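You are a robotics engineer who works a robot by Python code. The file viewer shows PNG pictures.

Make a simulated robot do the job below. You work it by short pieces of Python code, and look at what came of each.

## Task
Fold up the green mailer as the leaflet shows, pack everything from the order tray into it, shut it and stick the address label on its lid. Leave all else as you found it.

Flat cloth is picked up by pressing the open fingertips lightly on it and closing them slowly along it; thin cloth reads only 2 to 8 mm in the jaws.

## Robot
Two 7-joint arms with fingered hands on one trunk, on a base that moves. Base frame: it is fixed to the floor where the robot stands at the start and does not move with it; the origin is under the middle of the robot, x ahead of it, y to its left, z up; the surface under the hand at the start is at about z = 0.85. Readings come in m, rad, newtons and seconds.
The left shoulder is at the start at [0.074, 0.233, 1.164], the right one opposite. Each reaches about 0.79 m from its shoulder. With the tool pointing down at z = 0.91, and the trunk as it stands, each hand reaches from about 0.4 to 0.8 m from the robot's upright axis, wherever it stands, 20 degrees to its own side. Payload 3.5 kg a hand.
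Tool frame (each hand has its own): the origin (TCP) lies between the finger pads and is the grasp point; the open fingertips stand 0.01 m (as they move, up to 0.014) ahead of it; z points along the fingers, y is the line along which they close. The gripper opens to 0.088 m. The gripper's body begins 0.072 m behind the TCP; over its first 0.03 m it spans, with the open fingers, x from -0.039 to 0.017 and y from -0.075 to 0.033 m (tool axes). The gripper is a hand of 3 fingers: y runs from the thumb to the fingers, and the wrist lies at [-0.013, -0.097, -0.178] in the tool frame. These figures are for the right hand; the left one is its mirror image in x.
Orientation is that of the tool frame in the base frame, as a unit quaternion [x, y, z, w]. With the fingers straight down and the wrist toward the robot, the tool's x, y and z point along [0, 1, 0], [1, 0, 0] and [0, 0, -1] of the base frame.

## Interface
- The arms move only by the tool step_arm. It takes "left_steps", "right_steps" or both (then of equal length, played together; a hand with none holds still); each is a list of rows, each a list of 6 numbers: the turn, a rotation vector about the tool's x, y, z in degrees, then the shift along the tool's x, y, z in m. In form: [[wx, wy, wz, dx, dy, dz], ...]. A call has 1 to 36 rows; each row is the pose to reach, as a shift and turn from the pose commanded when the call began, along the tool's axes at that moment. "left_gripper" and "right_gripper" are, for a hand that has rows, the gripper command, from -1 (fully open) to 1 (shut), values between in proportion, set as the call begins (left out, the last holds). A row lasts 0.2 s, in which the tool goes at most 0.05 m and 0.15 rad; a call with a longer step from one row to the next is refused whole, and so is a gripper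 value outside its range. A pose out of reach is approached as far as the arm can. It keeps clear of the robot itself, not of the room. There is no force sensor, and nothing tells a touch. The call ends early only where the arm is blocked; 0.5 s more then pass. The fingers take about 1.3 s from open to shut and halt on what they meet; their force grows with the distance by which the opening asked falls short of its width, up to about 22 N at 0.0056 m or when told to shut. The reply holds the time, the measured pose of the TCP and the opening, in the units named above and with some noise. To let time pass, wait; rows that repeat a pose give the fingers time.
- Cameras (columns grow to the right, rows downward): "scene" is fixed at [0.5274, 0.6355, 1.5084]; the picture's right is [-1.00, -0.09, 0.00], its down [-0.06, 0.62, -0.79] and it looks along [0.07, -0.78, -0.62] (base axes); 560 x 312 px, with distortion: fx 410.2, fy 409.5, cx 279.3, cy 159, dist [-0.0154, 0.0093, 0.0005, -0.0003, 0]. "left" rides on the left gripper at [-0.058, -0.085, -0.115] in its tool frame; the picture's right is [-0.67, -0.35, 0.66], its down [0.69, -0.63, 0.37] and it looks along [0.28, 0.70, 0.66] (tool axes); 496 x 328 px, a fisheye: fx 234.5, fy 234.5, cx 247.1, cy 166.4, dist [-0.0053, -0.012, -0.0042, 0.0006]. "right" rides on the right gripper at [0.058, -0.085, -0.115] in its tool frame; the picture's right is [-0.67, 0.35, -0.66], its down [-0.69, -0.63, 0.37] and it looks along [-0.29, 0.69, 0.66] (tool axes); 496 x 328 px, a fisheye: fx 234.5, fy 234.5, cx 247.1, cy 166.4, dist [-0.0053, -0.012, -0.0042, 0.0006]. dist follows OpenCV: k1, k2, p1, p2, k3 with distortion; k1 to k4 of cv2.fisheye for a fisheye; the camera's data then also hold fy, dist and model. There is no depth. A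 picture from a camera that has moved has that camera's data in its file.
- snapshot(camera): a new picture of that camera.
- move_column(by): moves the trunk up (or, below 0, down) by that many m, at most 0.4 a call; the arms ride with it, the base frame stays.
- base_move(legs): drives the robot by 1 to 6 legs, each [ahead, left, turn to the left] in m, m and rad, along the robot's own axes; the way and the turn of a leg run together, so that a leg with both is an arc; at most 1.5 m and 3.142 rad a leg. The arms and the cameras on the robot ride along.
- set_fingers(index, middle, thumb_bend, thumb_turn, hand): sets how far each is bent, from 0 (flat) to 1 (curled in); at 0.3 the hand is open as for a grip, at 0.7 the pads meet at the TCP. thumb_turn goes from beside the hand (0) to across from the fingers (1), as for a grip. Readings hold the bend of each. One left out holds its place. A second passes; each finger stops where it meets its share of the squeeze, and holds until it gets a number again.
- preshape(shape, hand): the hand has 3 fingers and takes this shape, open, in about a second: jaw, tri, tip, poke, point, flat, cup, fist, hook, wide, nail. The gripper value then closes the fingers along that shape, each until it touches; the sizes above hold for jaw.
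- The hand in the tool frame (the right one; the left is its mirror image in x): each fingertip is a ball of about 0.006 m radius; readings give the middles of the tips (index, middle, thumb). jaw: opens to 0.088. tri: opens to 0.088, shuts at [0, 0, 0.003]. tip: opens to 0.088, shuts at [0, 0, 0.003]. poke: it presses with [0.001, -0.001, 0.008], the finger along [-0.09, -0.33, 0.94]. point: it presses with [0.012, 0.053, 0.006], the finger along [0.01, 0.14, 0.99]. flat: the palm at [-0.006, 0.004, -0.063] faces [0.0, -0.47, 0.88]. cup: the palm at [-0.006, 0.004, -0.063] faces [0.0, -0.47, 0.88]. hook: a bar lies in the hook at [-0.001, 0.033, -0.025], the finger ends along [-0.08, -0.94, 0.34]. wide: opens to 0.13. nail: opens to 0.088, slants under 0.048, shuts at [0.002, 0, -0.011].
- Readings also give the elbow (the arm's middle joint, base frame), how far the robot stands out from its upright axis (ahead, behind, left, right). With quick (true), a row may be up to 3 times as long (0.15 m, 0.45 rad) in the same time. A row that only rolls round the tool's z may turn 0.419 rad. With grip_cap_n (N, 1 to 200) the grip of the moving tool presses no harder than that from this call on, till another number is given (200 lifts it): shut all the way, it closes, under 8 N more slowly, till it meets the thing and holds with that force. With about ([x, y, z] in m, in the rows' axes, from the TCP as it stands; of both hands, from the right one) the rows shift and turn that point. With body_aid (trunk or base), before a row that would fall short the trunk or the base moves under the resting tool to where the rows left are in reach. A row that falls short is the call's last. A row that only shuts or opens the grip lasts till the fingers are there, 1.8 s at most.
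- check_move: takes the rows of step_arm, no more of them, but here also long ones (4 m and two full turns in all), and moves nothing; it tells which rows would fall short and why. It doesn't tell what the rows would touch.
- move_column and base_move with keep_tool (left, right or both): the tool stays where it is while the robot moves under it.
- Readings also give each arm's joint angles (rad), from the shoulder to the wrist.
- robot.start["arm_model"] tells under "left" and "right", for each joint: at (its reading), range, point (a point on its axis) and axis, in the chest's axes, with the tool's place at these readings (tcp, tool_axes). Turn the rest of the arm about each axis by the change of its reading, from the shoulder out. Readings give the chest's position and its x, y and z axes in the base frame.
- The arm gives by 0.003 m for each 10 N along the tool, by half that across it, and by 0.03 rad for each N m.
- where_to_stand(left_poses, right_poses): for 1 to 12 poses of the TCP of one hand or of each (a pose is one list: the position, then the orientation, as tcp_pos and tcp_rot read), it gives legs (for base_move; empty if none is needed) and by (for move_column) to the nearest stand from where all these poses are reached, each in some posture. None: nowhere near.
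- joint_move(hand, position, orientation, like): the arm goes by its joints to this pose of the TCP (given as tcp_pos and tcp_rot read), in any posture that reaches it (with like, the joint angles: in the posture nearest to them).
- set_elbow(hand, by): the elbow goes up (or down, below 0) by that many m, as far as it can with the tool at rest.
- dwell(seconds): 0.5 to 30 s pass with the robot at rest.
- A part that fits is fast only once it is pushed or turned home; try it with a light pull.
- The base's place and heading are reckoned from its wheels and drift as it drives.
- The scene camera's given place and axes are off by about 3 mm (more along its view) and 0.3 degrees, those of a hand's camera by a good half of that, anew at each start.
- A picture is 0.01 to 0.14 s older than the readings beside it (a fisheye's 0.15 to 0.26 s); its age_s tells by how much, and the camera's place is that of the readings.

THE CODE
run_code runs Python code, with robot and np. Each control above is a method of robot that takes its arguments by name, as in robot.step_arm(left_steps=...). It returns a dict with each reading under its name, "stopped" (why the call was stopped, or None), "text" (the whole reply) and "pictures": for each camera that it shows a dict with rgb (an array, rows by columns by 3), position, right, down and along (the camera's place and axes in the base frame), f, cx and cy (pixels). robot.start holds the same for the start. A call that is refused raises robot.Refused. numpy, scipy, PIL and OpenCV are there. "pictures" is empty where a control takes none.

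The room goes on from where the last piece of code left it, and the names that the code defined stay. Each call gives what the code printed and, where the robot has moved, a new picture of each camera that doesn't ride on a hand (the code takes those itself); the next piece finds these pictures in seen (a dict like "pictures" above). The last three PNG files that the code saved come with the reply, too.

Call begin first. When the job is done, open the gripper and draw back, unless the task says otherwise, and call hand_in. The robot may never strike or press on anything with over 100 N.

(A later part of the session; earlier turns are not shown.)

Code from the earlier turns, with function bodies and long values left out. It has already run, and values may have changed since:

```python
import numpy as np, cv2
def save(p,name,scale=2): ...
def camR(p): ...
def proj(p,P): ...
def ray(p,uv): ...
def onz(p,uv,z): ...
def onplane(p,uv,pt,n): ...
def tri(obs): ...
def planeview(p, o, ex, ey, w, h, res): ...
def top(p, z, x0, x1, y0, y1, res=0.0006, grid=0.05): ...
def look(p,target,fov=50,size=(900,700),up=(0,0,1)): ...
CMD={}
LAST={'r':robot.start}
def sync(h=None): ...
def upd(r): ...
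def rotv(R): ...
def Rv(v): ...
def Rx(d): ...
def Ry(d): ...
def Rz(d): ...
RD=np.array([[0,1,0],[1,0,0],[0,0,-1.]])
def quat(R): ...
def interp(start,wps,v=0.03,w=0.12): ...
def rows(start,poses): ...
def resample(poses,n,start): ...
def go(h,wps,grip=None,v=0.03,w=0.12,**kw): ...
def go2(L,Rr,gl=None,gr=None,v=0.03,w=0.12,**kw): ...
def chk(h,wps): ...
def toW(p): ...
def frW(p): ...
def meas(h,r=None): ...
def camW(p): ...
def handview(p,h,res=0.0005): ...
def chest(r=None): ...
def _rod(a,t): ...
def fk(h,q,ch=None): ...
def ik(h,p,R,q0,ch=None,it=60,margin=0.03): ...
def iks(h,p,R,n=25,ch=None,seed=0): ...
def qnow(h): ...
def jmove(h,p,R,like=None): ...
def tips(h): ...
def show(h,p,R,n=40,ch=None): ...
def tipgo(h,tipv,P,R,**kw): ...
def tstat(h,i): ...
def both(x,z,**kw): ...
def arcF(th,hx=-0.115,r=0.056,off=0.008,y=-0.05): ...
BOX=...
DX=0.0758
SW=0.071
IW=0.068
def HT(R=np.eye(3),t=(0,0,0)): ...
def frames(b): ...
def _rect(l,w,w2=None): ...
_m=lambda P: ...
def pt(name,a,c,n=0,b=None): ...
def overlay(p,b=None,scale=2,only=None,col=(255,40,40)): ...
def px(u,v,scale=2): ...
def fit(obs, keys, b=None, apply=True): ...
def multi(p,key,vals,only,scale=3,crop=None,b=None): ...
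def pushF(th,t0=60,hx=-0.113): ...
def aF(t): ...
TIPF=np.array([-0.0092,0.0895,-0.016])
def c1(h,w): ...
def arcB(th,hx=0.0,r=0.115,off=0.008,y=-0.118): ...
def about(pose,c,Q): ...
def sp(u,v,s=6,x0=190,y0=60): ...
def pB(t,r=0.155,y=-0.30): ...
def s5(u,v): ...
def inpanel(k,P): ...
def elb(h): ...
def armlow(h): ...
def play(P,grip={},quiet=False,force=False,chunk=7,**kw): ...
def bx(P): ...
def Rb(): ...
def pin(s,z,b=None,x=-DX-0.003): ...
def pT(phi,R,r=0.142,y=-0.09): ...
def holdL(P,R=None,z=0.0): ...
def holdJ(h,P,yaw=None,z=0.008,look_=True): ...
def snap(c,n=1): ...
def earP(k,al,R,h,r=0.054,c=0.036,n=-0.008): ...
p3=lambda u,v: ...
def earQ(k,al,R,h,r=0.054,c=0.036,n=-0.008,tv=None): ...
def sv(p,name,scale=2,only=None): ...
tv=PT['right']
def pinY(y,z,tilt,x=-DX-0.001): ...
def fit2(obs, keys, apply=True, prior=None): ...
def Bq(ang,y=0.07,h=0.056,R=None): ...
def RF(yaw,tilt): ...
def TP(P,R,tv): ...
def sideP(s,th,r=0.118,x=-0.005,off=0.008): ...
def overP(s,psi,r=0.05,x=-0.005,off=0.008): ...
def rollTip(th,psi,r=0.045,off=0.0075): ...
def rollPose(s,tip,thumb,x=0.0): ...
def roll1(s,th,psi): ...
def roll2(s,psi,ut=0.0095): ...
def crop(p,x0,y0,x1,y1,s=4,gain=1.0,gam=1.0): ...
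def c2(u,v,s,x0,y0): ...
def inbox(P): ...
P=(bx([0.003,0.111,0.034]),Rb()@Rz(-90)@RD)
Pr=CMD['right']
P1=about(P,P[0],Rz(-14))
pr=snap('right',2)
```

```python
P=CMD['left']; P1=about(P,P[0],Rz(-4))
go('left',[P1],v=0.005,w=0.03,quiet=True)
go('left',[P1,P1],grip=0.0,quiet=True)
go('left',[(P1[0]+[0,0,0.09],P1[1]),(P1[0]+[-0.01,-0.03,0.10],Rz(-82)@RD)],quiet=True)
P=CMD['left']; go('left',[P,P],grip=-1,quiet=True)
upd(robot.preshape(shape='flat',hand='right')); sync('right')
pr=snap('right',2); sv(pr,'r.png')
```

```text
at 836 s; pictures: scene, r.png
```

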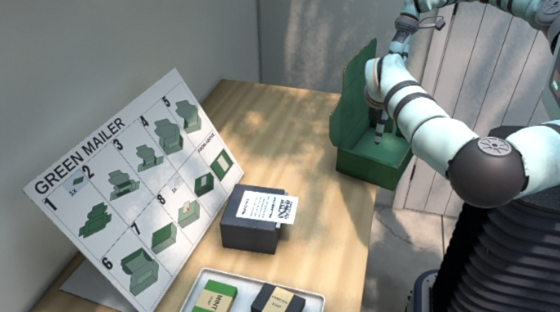

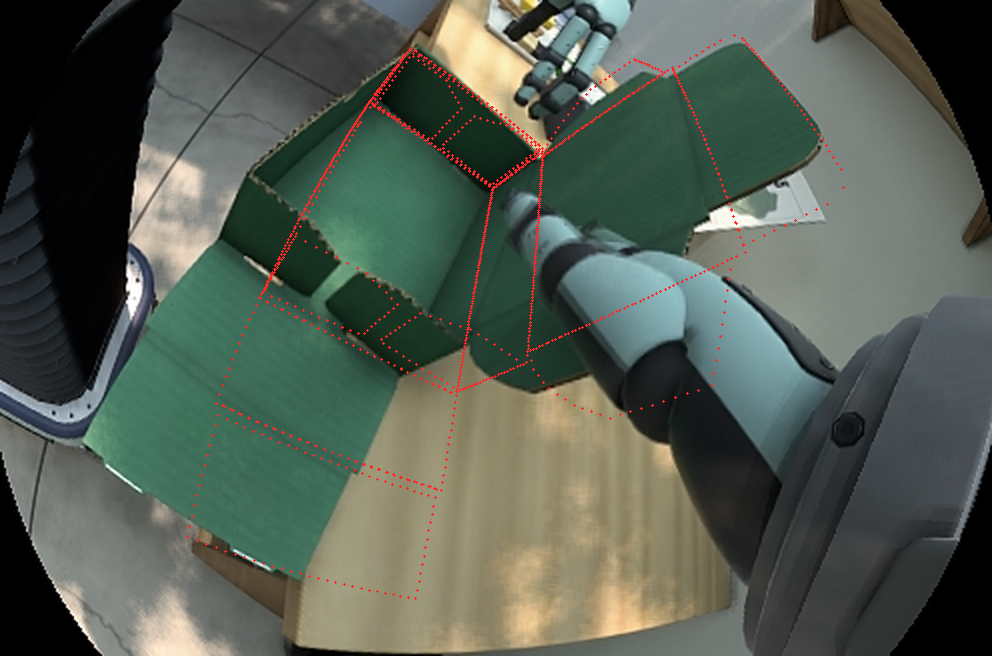

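```python
fit2([(pr,'IR',IW,-0.0725,84,440),(pr,'IR',IW,0.0725,305,577),(pr,'SR',SW,DX,358,472),(pr,'SR',0,DX,400,376),(pr,'SR',0,-DX,218,240),(pr,'SL',SW,DX,412,50)],['x','y','yaw'])
sv(pr,'r.png')
pl=snap('left',2); sv(pl,'l.png')
```

```text
{'x': -0.1518, 'y': 0.0292, 'yaw': -15.5984} res [-2.5 -1.6  2.1  2.3  1.2 -0.4  0.6  1.  -0.9 -0.2  2.3 -4.4]
at 839 s; pictures: r.png, l.png
```

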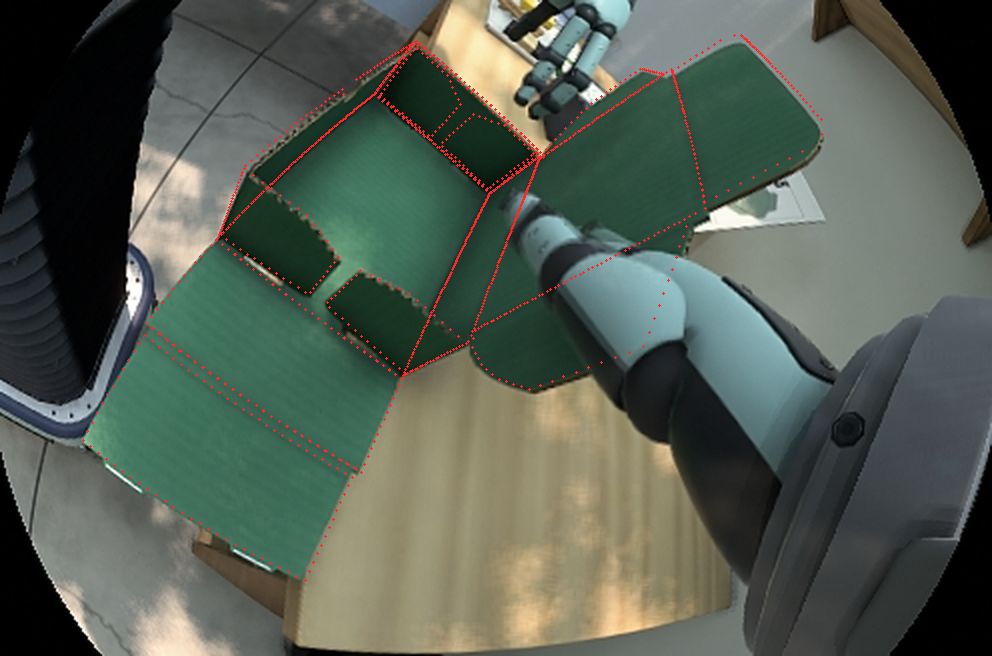

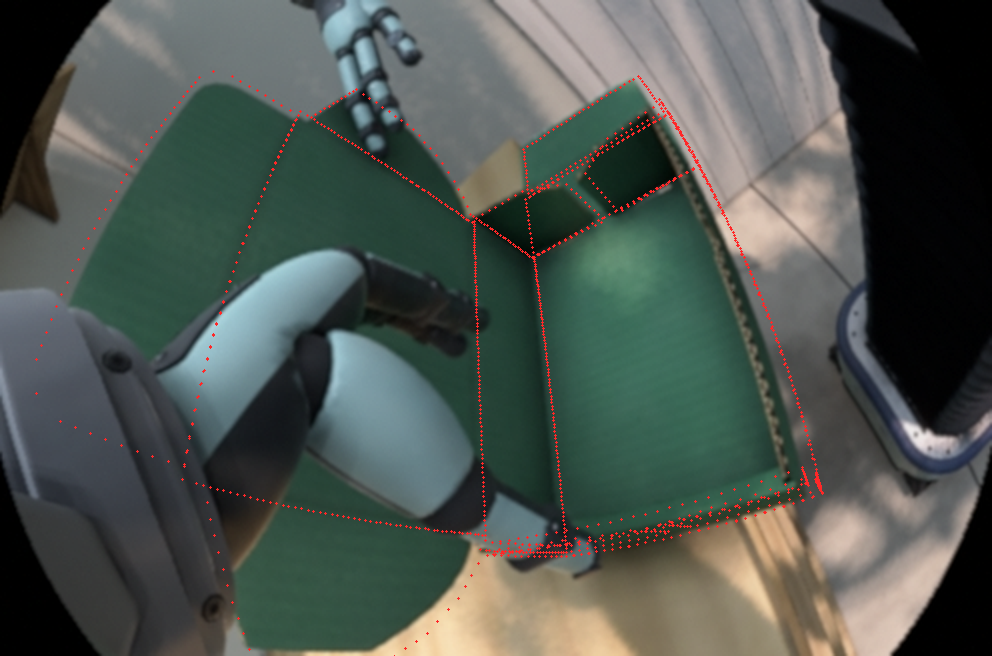

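```python
upd(robot.preshape(shape='point',hand='right')); sync('right')
R=Rz(88)@RD
A=bx([-DX-0.03,-0.05,0.022]); Bp=bx([-DX-0.007,-0.05,0.022])+[0.035,-0.004,0]
w=[(A+[0.0,-0.05,0.09]-R@tv,R),(A+[0,0,0.08]-R@tv,R),(A-R@tv,R),(Bp-R@tv,R)]
print(c1('right',w))
go('right',w[:3],v=0.02,quiet=True)
go('right',w[3:],v=0.005)
pl=snap('left',2); sv(pl,'l.png')
pr=snap('right',2); sv(pr,'r.png')
```

```text
every row is in reach
right at [-0.203 -0.055  0.021] err [-1.6  0.3 -0.7] deg [-0.1 -0.  -0.3] w 0.0002 elb [-0.34 -0.4   0.22] q [ 0.9  1.  -1.   2.   1.7 -1.1 -0.2]
at 854 s; pictures: scene, l.png, r.png
```

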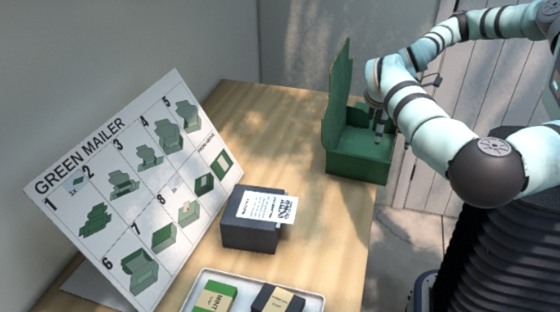

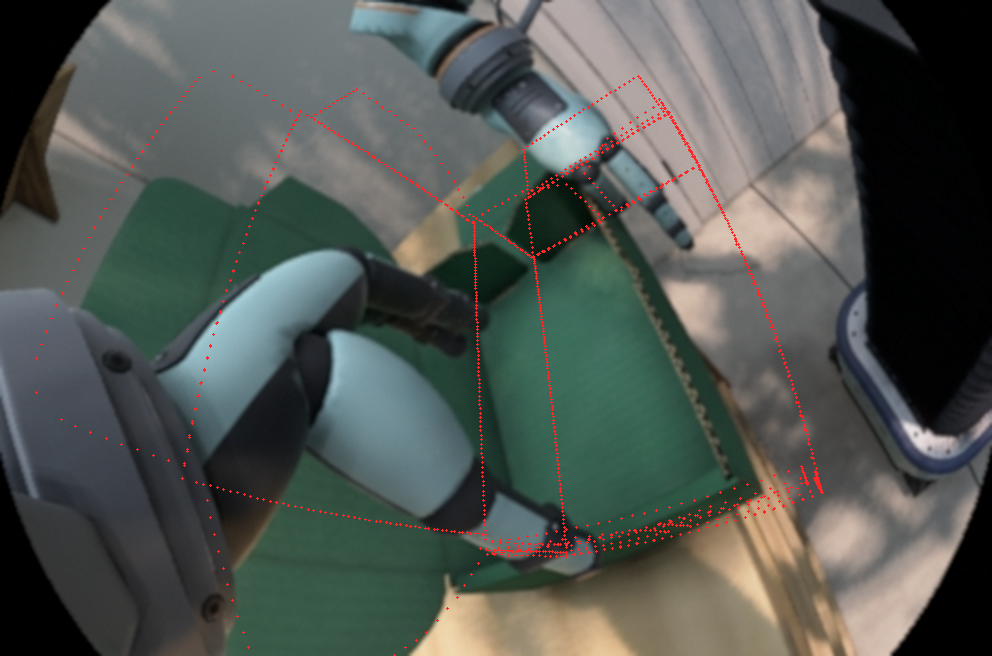

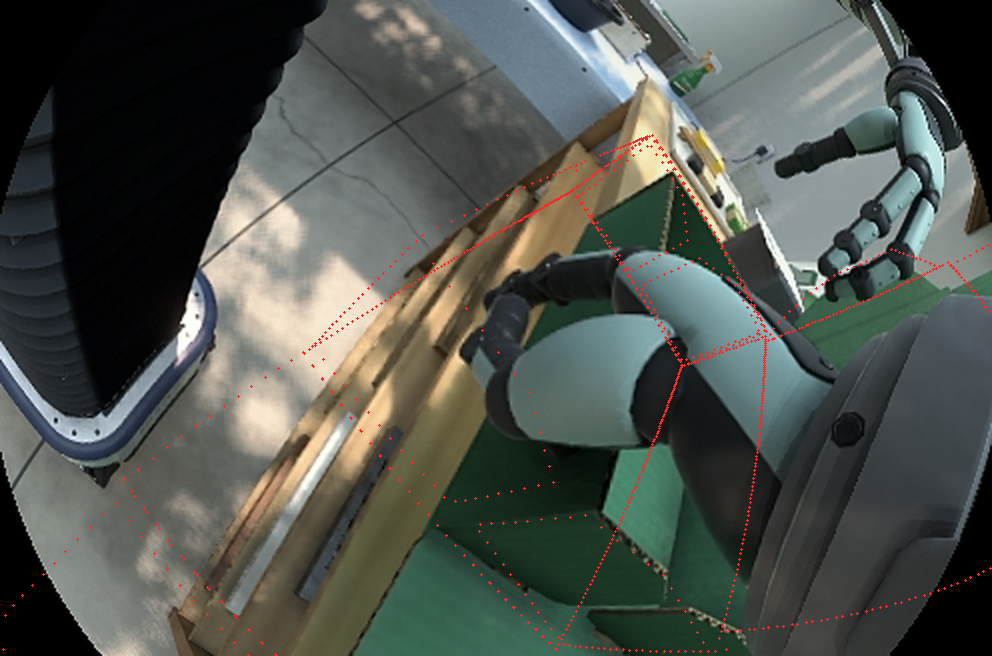

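```python
P=CMD['right']
go('right',[(P[0]+[-0.015,0,0],P[1]),(P[0]+[-0.015,-0.03,0.09],P[1]),(np.array([-0.15,-0.19,0.14]),Rz(60)@RD)],quiet=True)
BOX.update(x=-0.092,y=0.035,yaw=-3)
pr=snap('right',2); sv(pr,'r.png')
```

```text
at 862 s; pictures: scene, r.png
```

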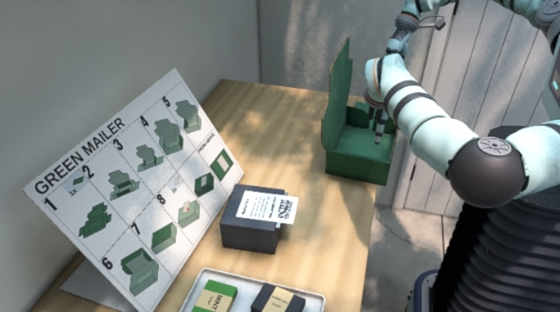

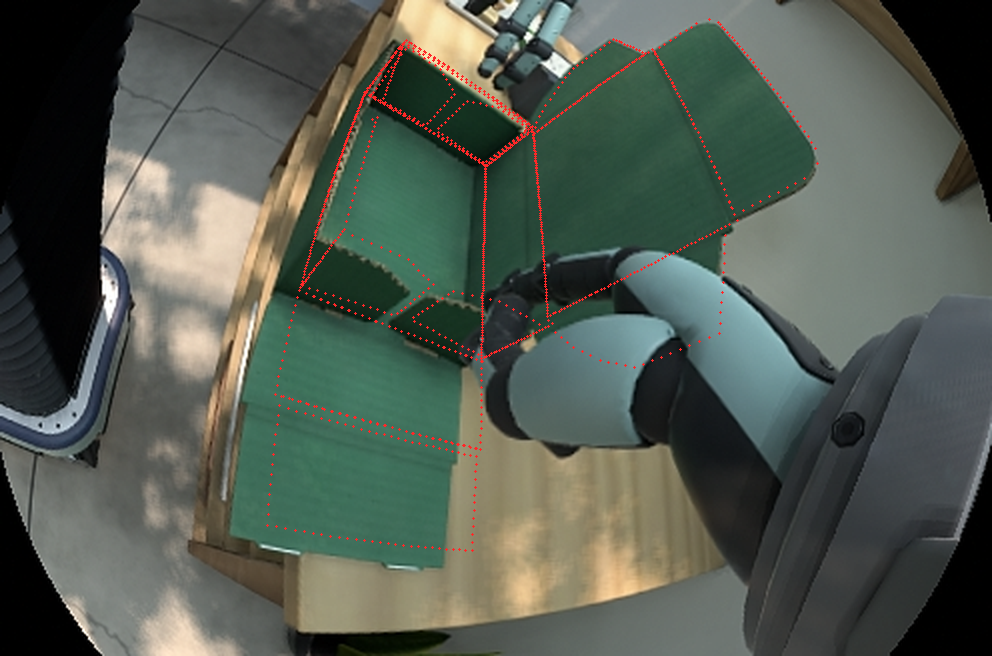

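```python
fit2([(pr,'IR',IW,-0.0725,230,534),(pr,'IR',IW,0.0725,444,567),(pr,'SR',SW,DX,457,462),(pr,'SR',SW,-DX,244,401),(pr,'SR',0,-DX,274,291)],['x','y','yaw'])
print(pt('IR',IW,-0.0725))
sv(pr,'r.png')
holdJ('left',(0.012,0.035))
upd(robot.preshape(shape='flat',hand='right')); sync('right')
pl=snap('left',2); sv(pl,'l.png')
```

```text
{'x': -0.1061, 'y': 0.0248, 'yaw': -4.4047} res [-2.4 -0.7  3.4  0.2  1.2 -0.1 -0.3 -0.6 -0.6  1.1]
[-0.198 -0.23   0.001]
left at [-0.094  0.057  0.012] err [-2.7 -1.5  3.8] deg [-0.5 -0.1 -0.2] w 0.081 elb [-0.25  0.39  0.24] q [ 1.2  0.7 -1.2  1.5  1.9 -1.  -0.3]
hold [0.01  0.01  0.011]
at 872 s; pictures: scene, r.png, l.png
```

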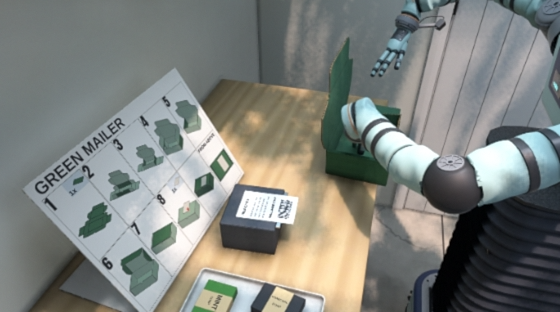

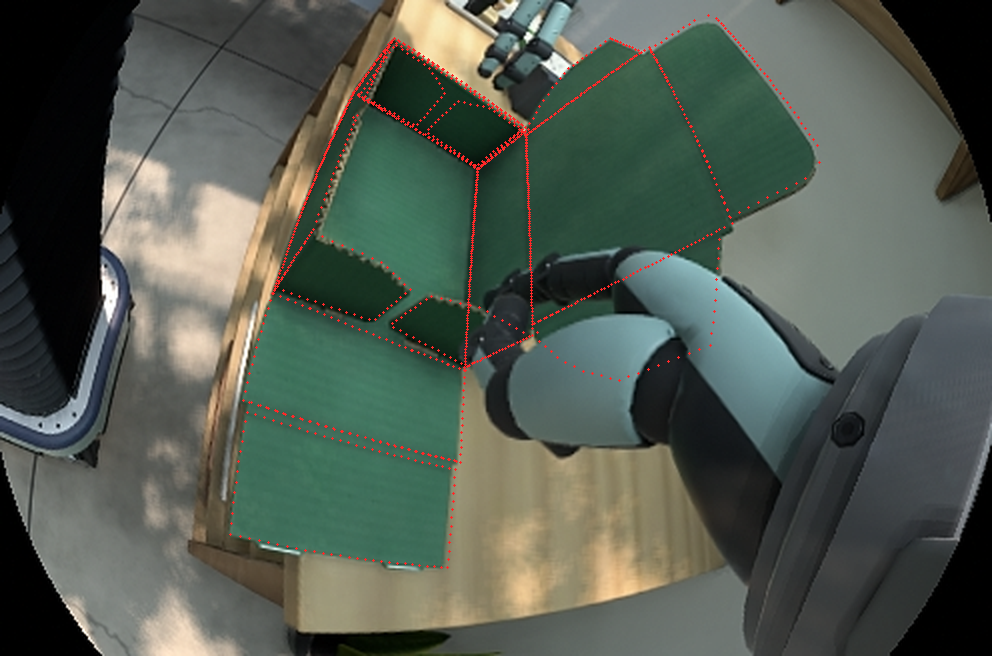

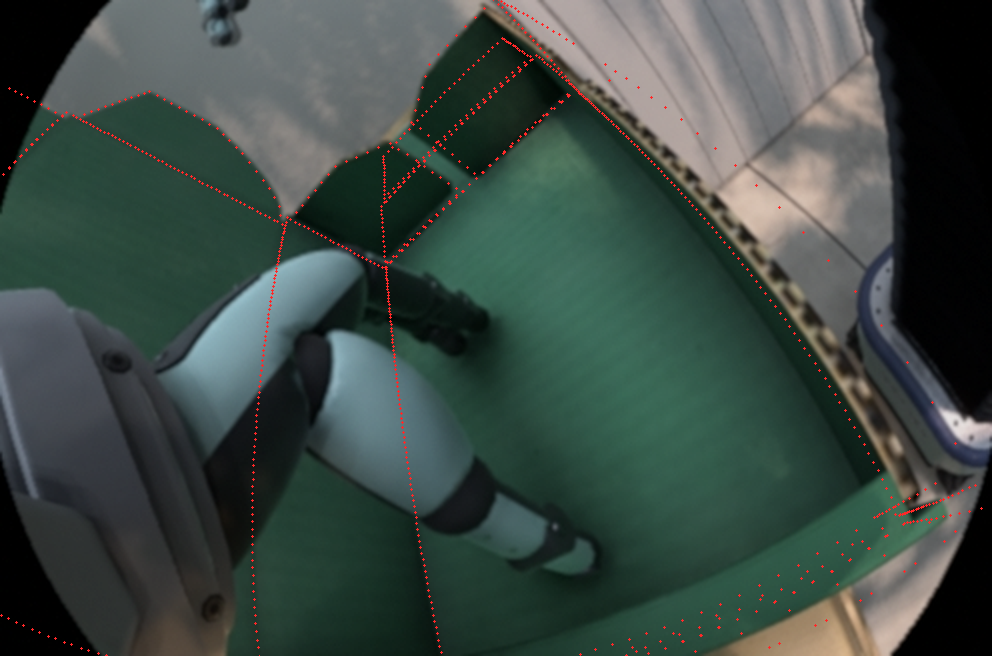

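```python
R=RF(72,12)
w=[TP([-0.08,-0.295,0.06],R,TIPF),TP([-0.08,-0.295,-0.022],R,TIPF),TP([-0.057,-0.232,-0.022],R,TIPF)]
w2=[TP([-0.057,-0.232,0.02],R,TIPF),TP([-0.045,-0.228,0.035],R,TIPF)]
w3=[TP(sideP(-1,30,x=-0.035),RF(76,10),TIPF),TP(sideP(-1,40,x=-0.02),RF(82,8),TIPF)]+[TP(sideP(-1,a),RF(86,5),TIPF) for a in (50,60,70,80)]
print(c1('right',w+w2+w3))
go('right',w,v=0.025)
print(tips('right'))
go('right',w2,v=0.012)
BOX['SR']=22
pl=snap('left',2); sv(pl,'l.png')
pr=snap('right',2); sv(pr,'r.png')
```

```text
every row is in reach
right at [-0.226 -0.278 -0.059] err [-4.7 -1.3 -3.2] deg [-0.2 -0.  -0. ] w 0.081 elb [-0.51 -0.48  0.22] q [ 0.1  1.3 -0.5  1.8  2.3 -0.8 -1.1]
[[-0.207 -0.205 -0.022]
 [-0.186 -0.203 -0.024]
 [-0.243 -0.23  -0.01 ]]
right at [-0.21  -0.274  0.   ] err [-0.6 -0.6 -1.4] deg [-0.1 -0.3  0.2] w 0.081 elb [-0.5  -0.49  0.26] q [ 0.1  1.4 -0.4  1.9  2.4 -0.8 -1. ]
at 886 s; pictures: scene, l.png, r.png
```

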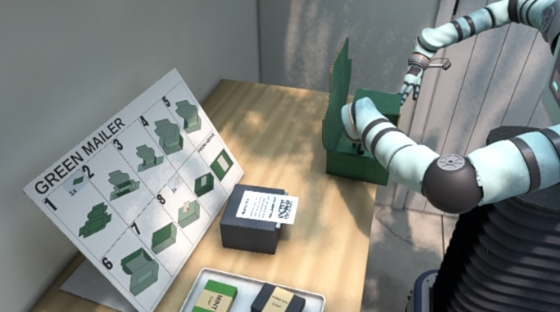

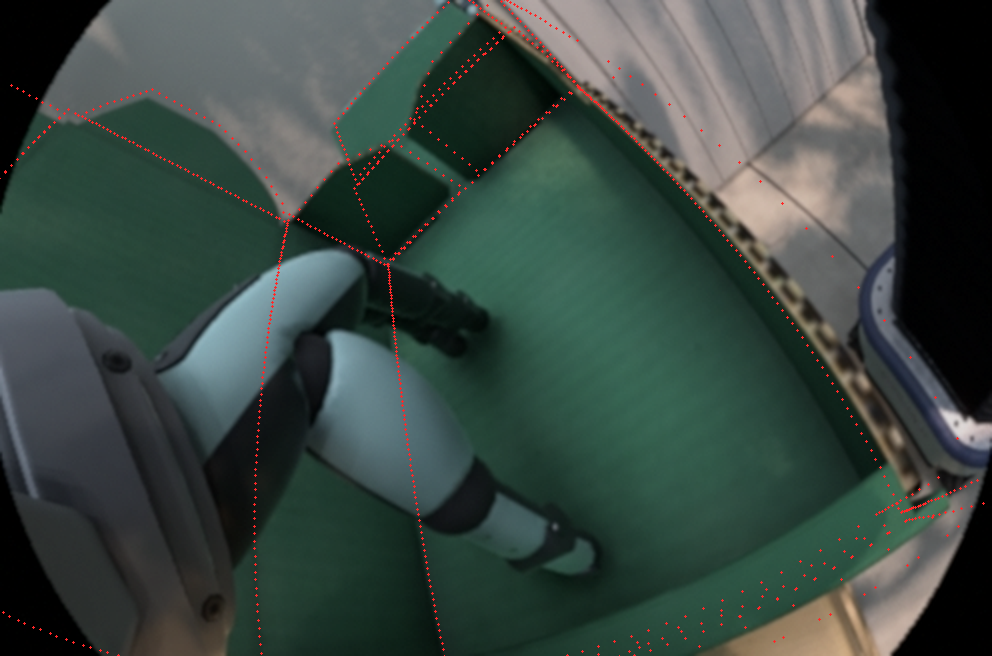

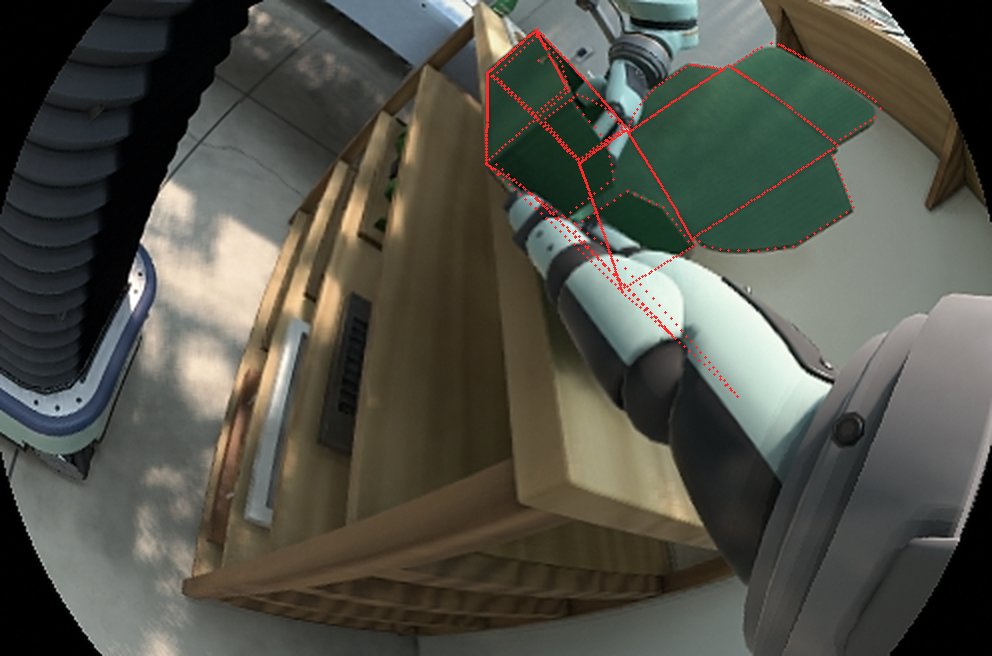

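```python
go('right',w3,v=0.015)
BOX['SR']=76;BOX['PR']=4;BOX['IR']=4
pl=snap('left',2); sv(pl,'l.png')
pr=snap('right',2); sv(pr,'r.png')
```

```text
right at [-0.144 -0.205  0.089] err [ 0.4 -0.5 -3.5] deg [ 0.1  0.1 -0.1] w 0.081 elb [-0.4  -0.46  0.27] q [ 0.7  1.3 -0.7  1.8  2.3 -1.3 -0.6]
at 896 s; pictures: scene, l.png, r.png
```

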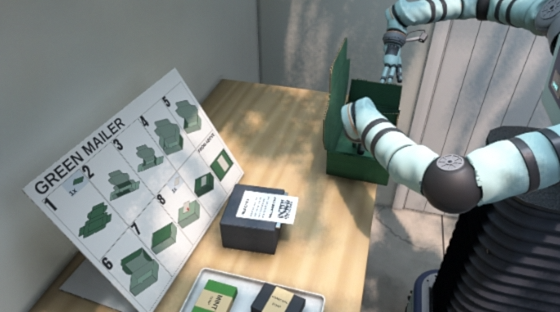

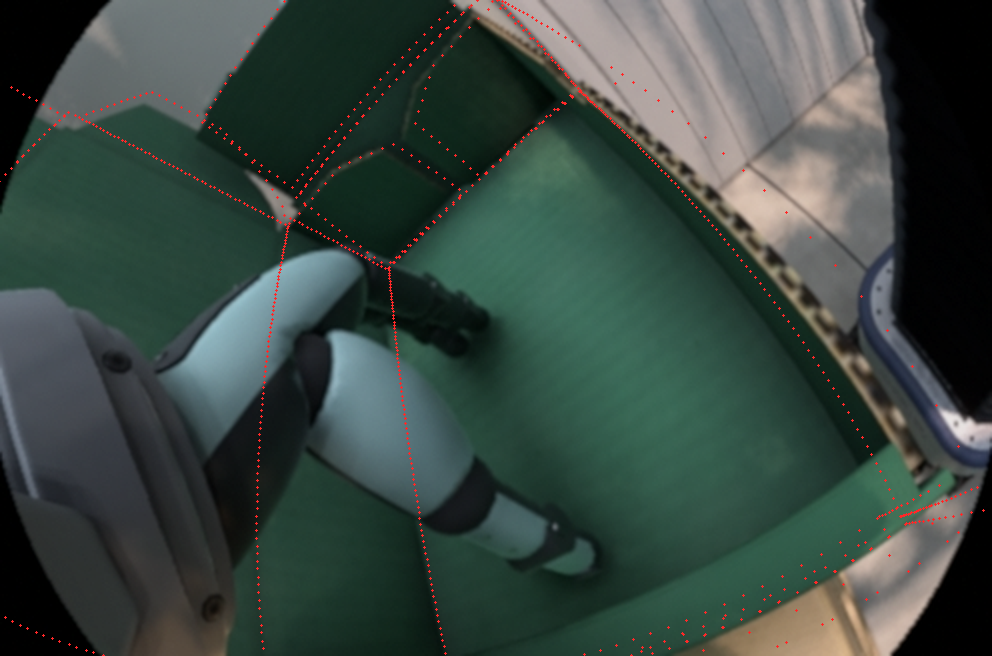

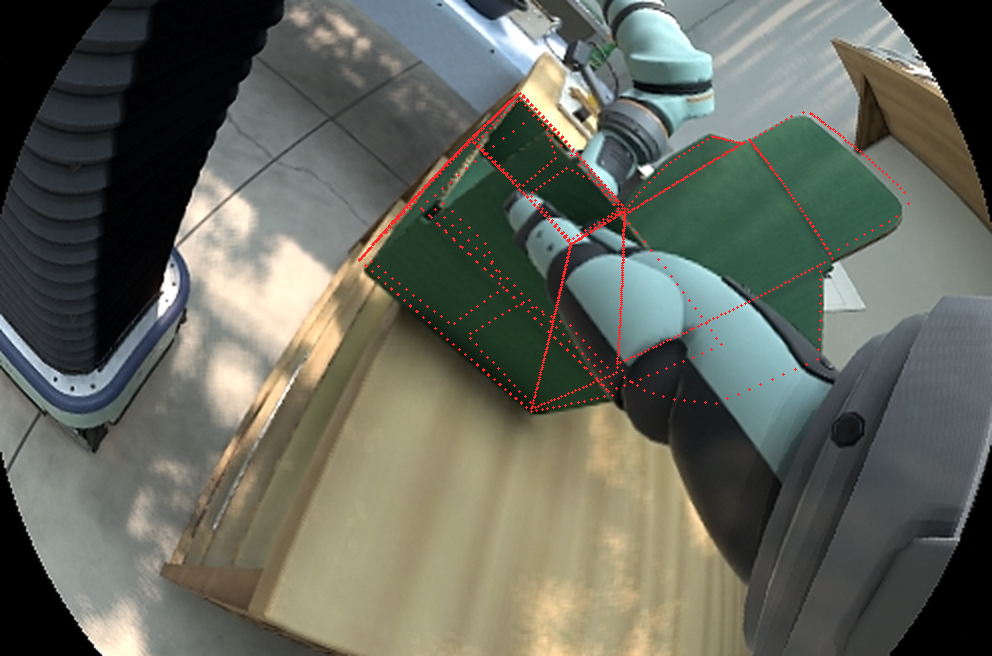

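```python
fit2([(pr,'SR',0,-DX,366,269),(pr,'SR',0,DX,533,413),(pr,'SL',SW,DX,521,97)],['x','y','yaw'])
w=[TP(overP(-1,a,r=0.046),RF(88,5-a*0.2),TIPF) for a in (0,15,30,45,60,75,90)]
print(c1('right',w))
go('right',w,v=0.012)
BOX['SR']=90;BOX['PR']=45;BOX['IR']=45
pl=snap('left',2); sv(pl,'l.png')
pr=snap('right',2); sv(pr,'r.png')
w=[TP(overP(-1,a,r=0.046),RF(88,5-a*0.2),TIPF) for a in (75,60,45,30,15,0)]+[TP(sideP(-1,a),RF(86,5),TIPF) for a in (80,70,60,50)]
go('right',w,v=0.02,quiet=True)
go('right',[TP([-0.02,-0.24,0.10],RF(80,5),TIPF),TP([-0.03,-0.23,0.14],RF(75,0),TIPF)],quiet=True)
upd(robot.preshape(shape='jaw',hand='right')); sync('right')
P=CMD['right']; go('right',[P,P],grip=-1,quiet=True); upd(robot.dwell(seconds=0.6))
BOX['SR']=58;BOX['PR']=5;BOX['IR']=37
pr=snap('right',2); sv(pr,'r2.png')
```

```text
{'x': -0.1023, 'y': 0.0241, 'yaw': -3.6254} res [-0.6 -0.9  1.5  1.   0.4 -1. ]
every row is in reach
right at [-0.132 -0.131  0.085] err [-2.  -0.6 -3.4] deg [ 0.3 -0.2  0.2] w 0.081 elb [-0.31 -0.4   0.28] q [ 1.1  1.1 -1.   1.9  2.  -1.5 -0.1]
at 918 s; pictures: scene, l.png, r.png, r2.png
```

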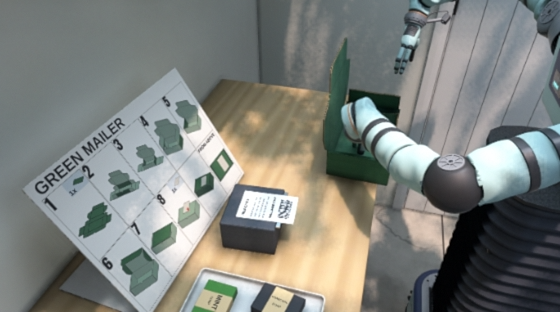

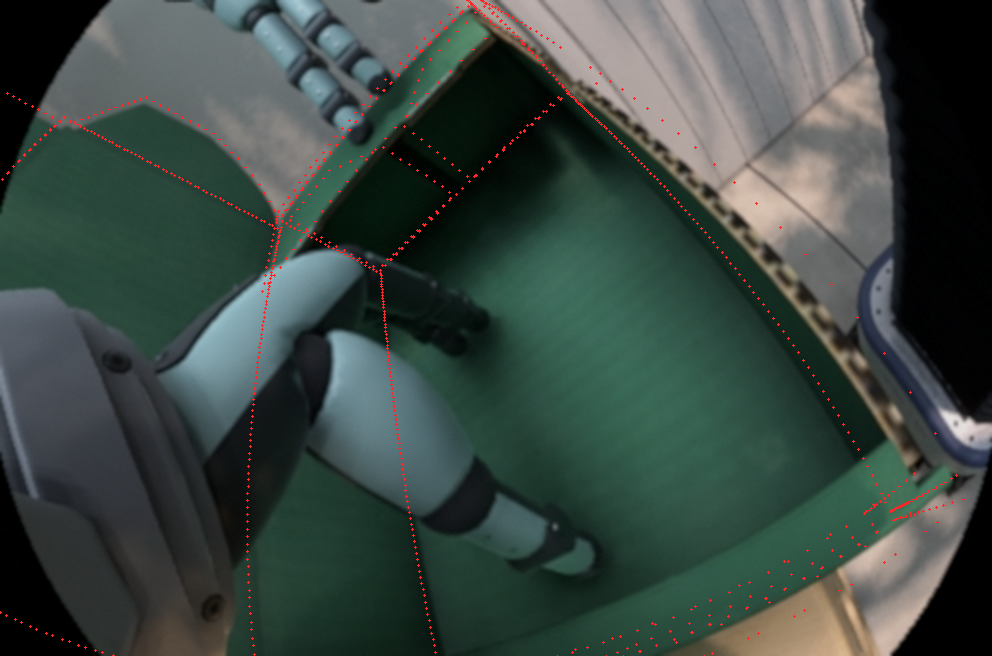

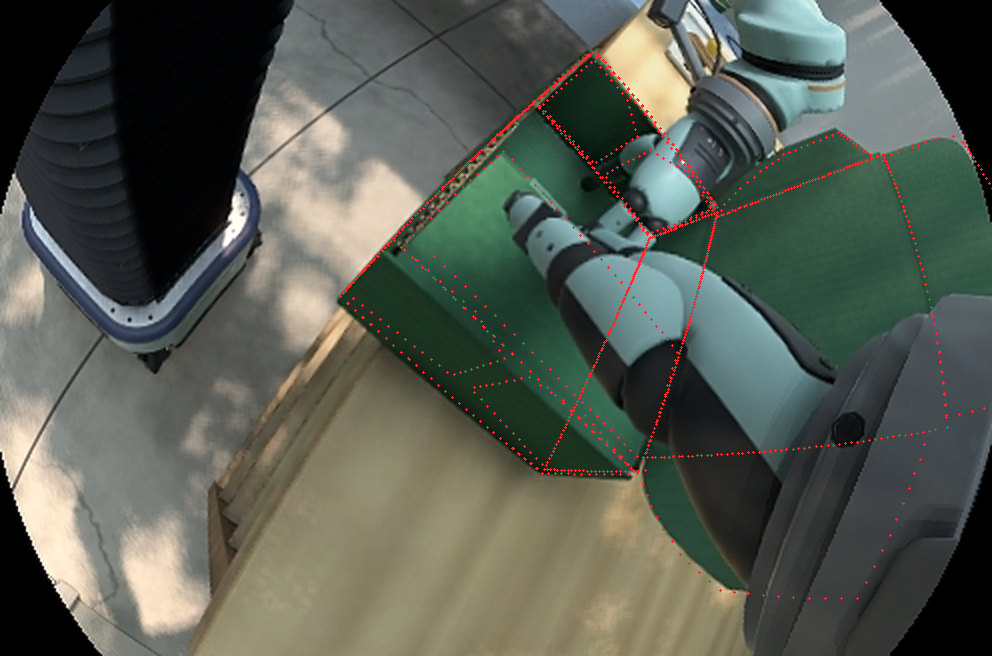

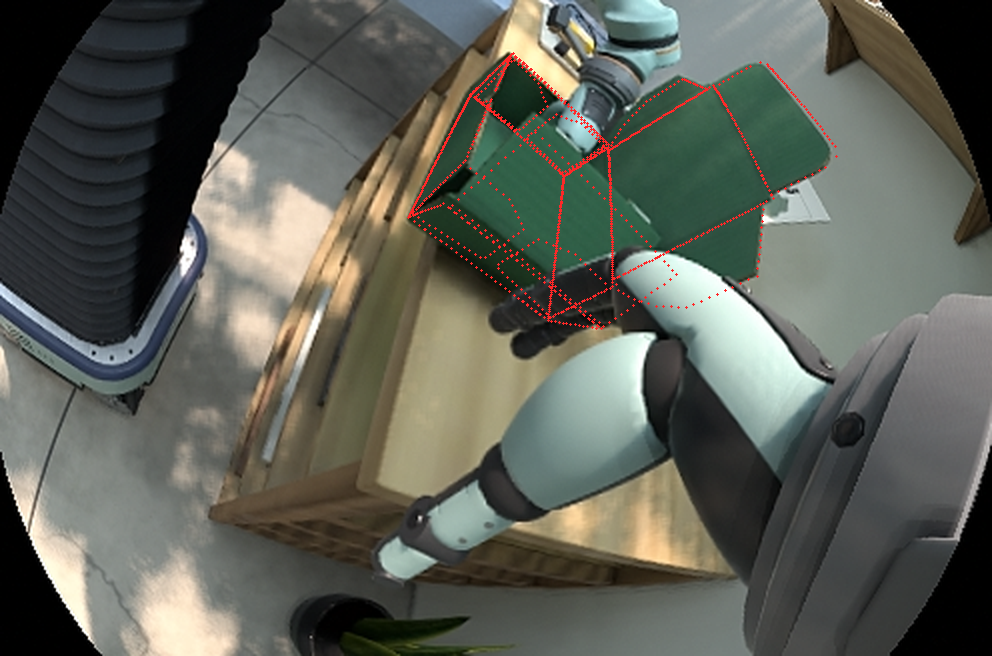

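```python
w=[roll1(-1,th,ps_)[0] for th,ps_ in ((48,45),(58,48),(68,52),(75,56),(83,62),(90,70),(90,80),(90,90))]
g=roll1(-1,45,42)[1]
print(c1('right',w+[roll2(-1,a)[0] for a in range(90,181,10)]))
go('right',w[:1],grip=g,grip_cap_n=6,quiet=True)
go('right',w[1:],v=0.012)
BOX['SR']=90;BOX['PR']=45;BOX['IR']=45
pr=snap('right',2); sv(pr,'r.png')
for a in (105,118,130,142):
    P,g=roll2(-1,a); go('right',[P],grip=g,v=0.008,quiet=True)
    print(a,round(g,2),LAST['r']['right_grip_width'],((meas('right')[0]-P[0])*1000).round(1),[inbox(t).round(3).tolist() for t in tips('right')[1:]])
BOX['PR']=71;BOX['IR']=71
pl=snap('left',2); sv(pl,'l.png')
pr=snap('right',2); sv(pr,'r2.png')
```

```text
every row is in reach
right at [-0.109 -0.075  0.073] err [-0.1 -0.6 -0.4] deg [-0.4  0.1  0.2] w 0.0531 elb [-0.35 -0.4   0.19] q [ 0.8  0.9 -0.7  1.6  2.4 -1.1 -0.8]
105 -0.17 0.0513 [ 1.1 -1.3 -0.6] [[0.009, -0.067, 0.072], [0.001, -0.129, 0.05]]
118 -0.1 0.0466 [ 0.1  0.6 -0.7] [[0.01, -0.067, 0.061], [0.0, -0.124, 0.046]]
130 0.01 0.0422 [ 1.8 -0.7  0.1] [[0.01, -0.071, 0.052], [0.002, -0.125, 0.041]]
142 0.15 0.0391 [ 2.2  0.3 -1. ] [[0.011, -0.074, 0.044], [0.002, -0.124, 0.037]]
at 937 s; pictures: scene, r.png, l.png, r2.png
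```

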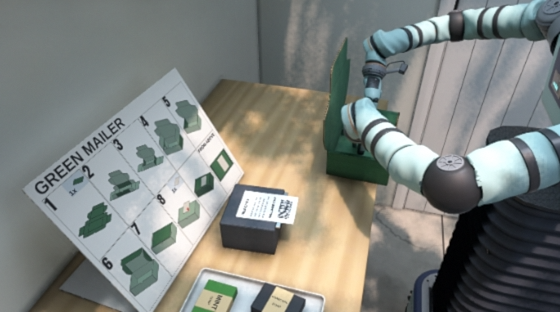

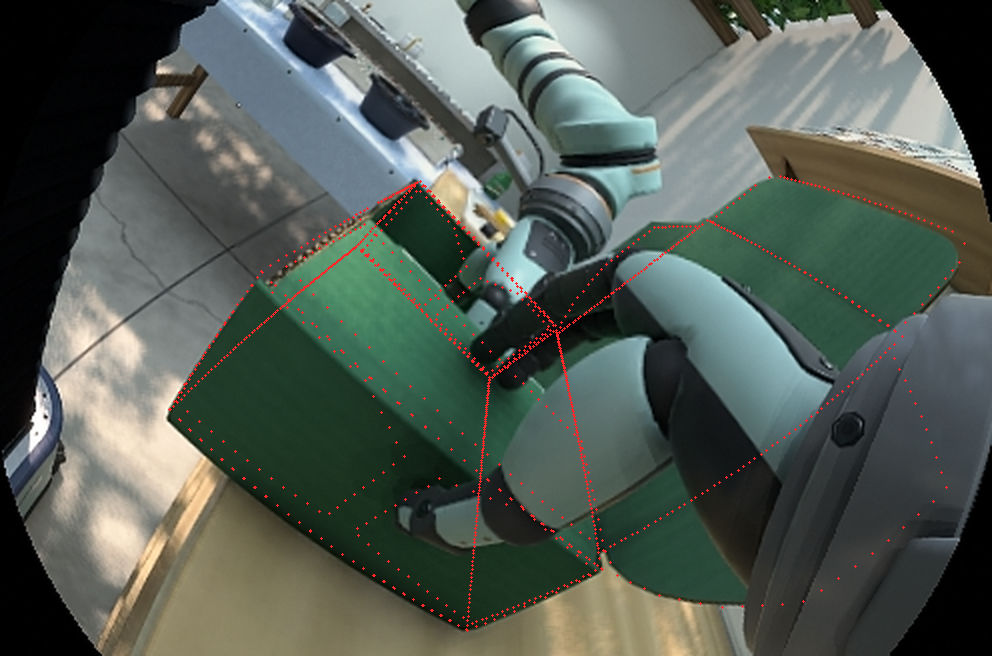

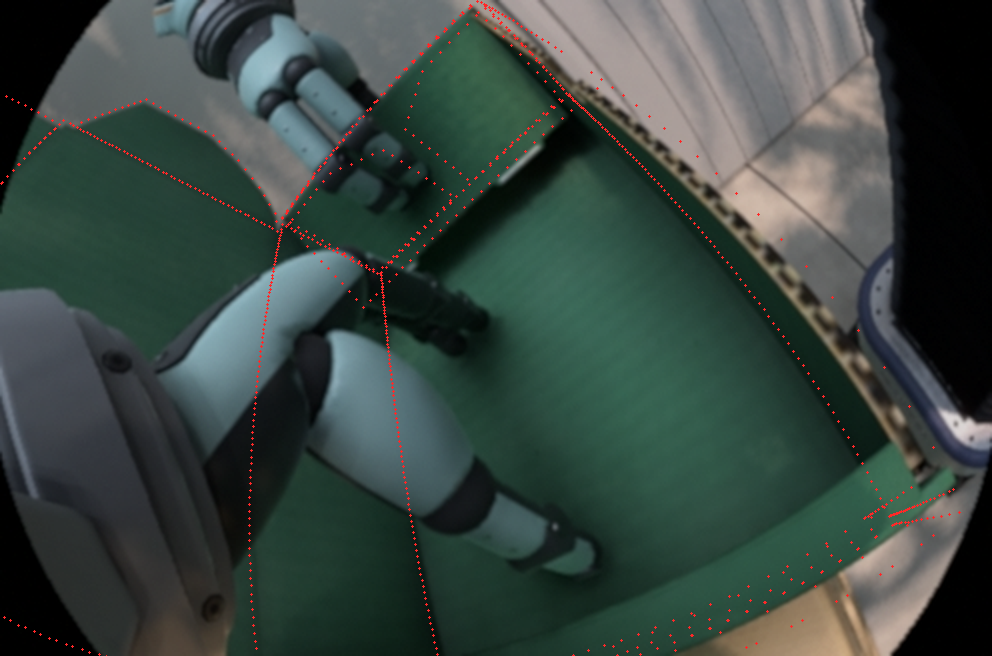

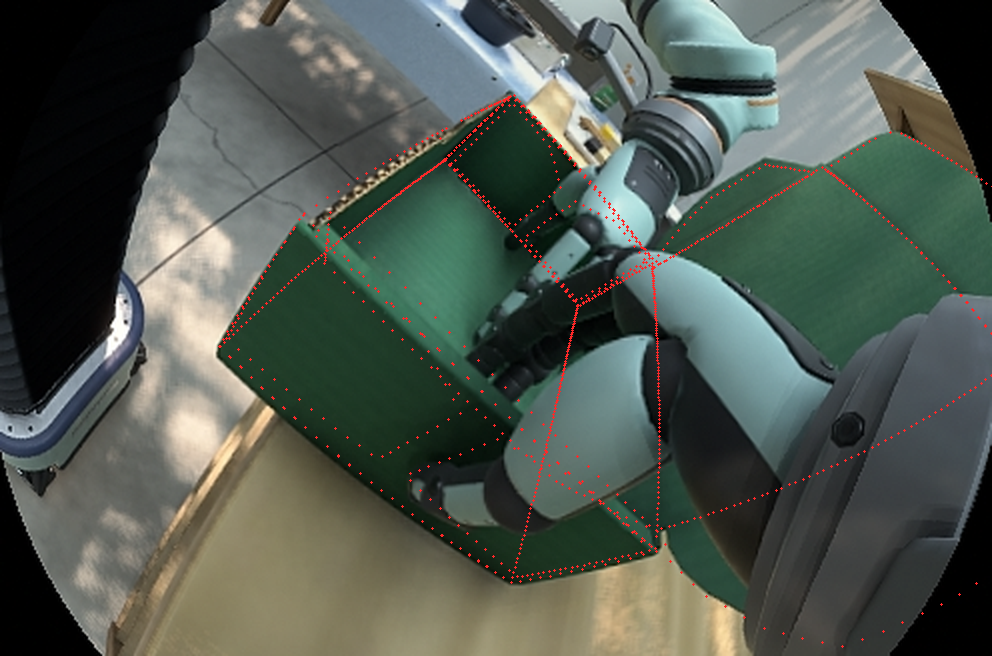

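```python
for a in (153,163):
    P,g=roll2(-1,a,ut=0.009); go('right',[P,P],grip=g,v=0.008,quiet=True,grip_cap_n=10)
    print(a,round(g,2),LAST['r']['right_grip_width'],((meas('right')[0]-P[0])*1000).round(1),[inbox(t).round(3).tolist() for t in tips('right')[1:]])
P=CMD['right']; P=(P[0]+Rb()@np.array([0,-0.002,0.001]),P[1])
go('right',[P,P],grip=0.9,grip_cap_n=18,quiet=True)
print(LAST['r']['right_grip_width'])
nk=0
for k in range(4):
    if LAST['r']['right_grip_width']<0.0105: break
    P=CMD['right']; c=tips('right')[2]
    P1=about(P,c,Rb()@Rx(5)@Rb().T); P1=(P1[0]+Rb()@np.array([0,-0.0008,0]),P1[1]); nk+=1
    go('right',[P1],v=0.004,w=0.03,quiet=True)
    print(LAST['r']['right_grip_width'],((meas('right')[0]-P1[0])*1000).round(1),[inbox(t).round(4).tolist() for t in tips('right')])
pl=snap('left',4)
save(crop(pl,250,0,630,300,5,1.5,0.7),'l.png',1)
```

```text
153 0.31 0.0303 [ 1.3 -0.7 -1.3] [[0.012, -0.084, 0.035], [0.001, -0.124, 0.032]]
163 0.47 0.0247 [ 0.6 -1.2 -1.3] [[0.01, -0.092, 0.032], [0.0, -0.124, 0.032]]
0.0209
0.0204 [ 1.  -0.7  0.1] [[-0.0029, -0.097, 0.0358], [0.0107, -0.0953, 0.0373], [0.0007, -0.1239, 0.0346]]
0.0186 [ 1.7 -0.7 -1.2] [[-0.0021, -0.098, 0.037], [0.0102, -0.0972, 0.0371], [0.0014, -0.1247, 0.0333]]
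0.0183 [ 2.6 -0.5 -1. ] [[-0.0012, -0.099, 0.0395], [0.0102, -0.0992, 0.0405], [0.003, -0.1253, 0.034]]
0.0177 [ 2.2  0.7 -1.5] [[-0.0024, -0.099, 0.0417], [0.0115, -0.098, 0.0423], [0.0012, -0.1246, 0.0334]]
at 953 s; pictures: scene, l.png
```

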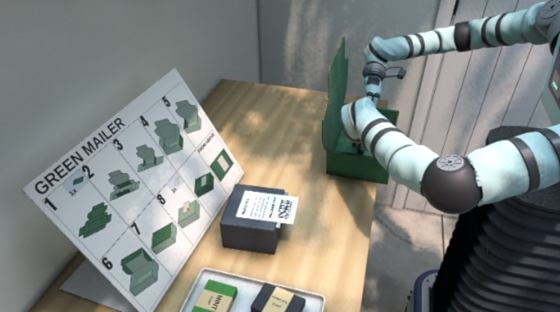

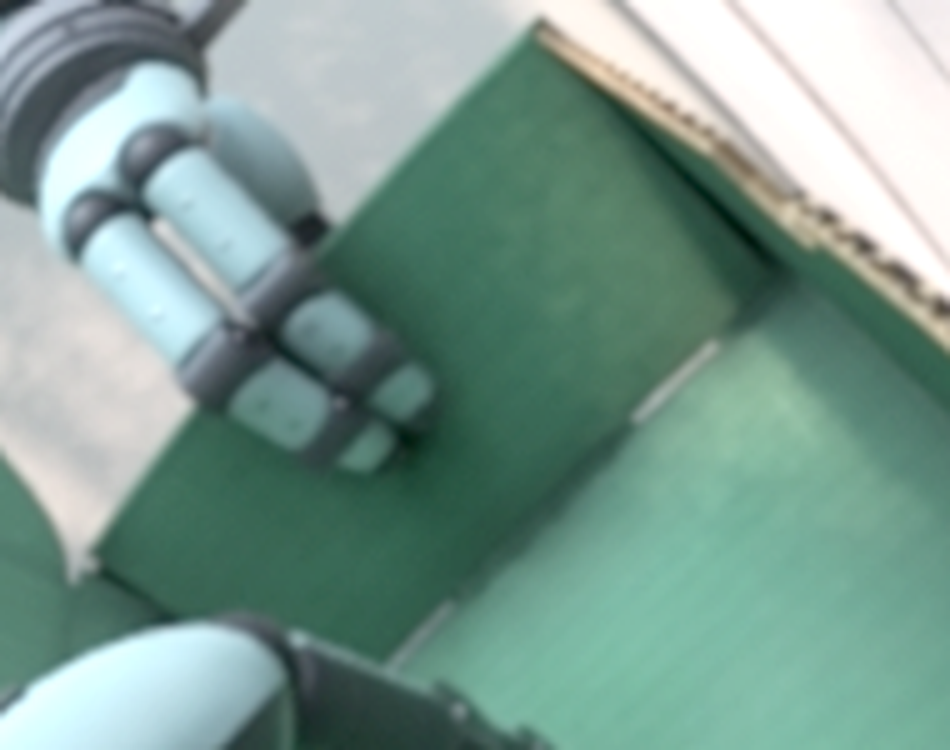

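```python
P=CMD['right']
P1,g=rollPose(-1,np.array([-0.033,0.034]),np.array([0.010,0.031]))
go('right',[P,P1],grip=g,v=0.004,w=0.05,quiet=True)
P2,g=rollPose(-1,np.array([-0.033,0.0215]),np.array([0.010,0.019]))
go('right',[P2,P2],v=0.004,quiet=True)
print(LAST['r']['right_grip_width'],((meas('right')[0]-P2[0])*1000).round(1),[inbox(t).round(4).tolist() for t in tips('right')])
pl=snap('left',4); save(crop(pl,250,0,630,300,5,1.5,0.7),'l.png',1)
pr=snap('right',2); save(pr,'r.png')
```

```text
0.0321 [ 1.7  0.4 -2.3] [[-0.004, -0.0832, 0.0216], [0.0106, -0.083, 0.0211], [0.0014, -0.1253, 0.0191]]
at 967 s; pictures: scene, l.png, r.png
```

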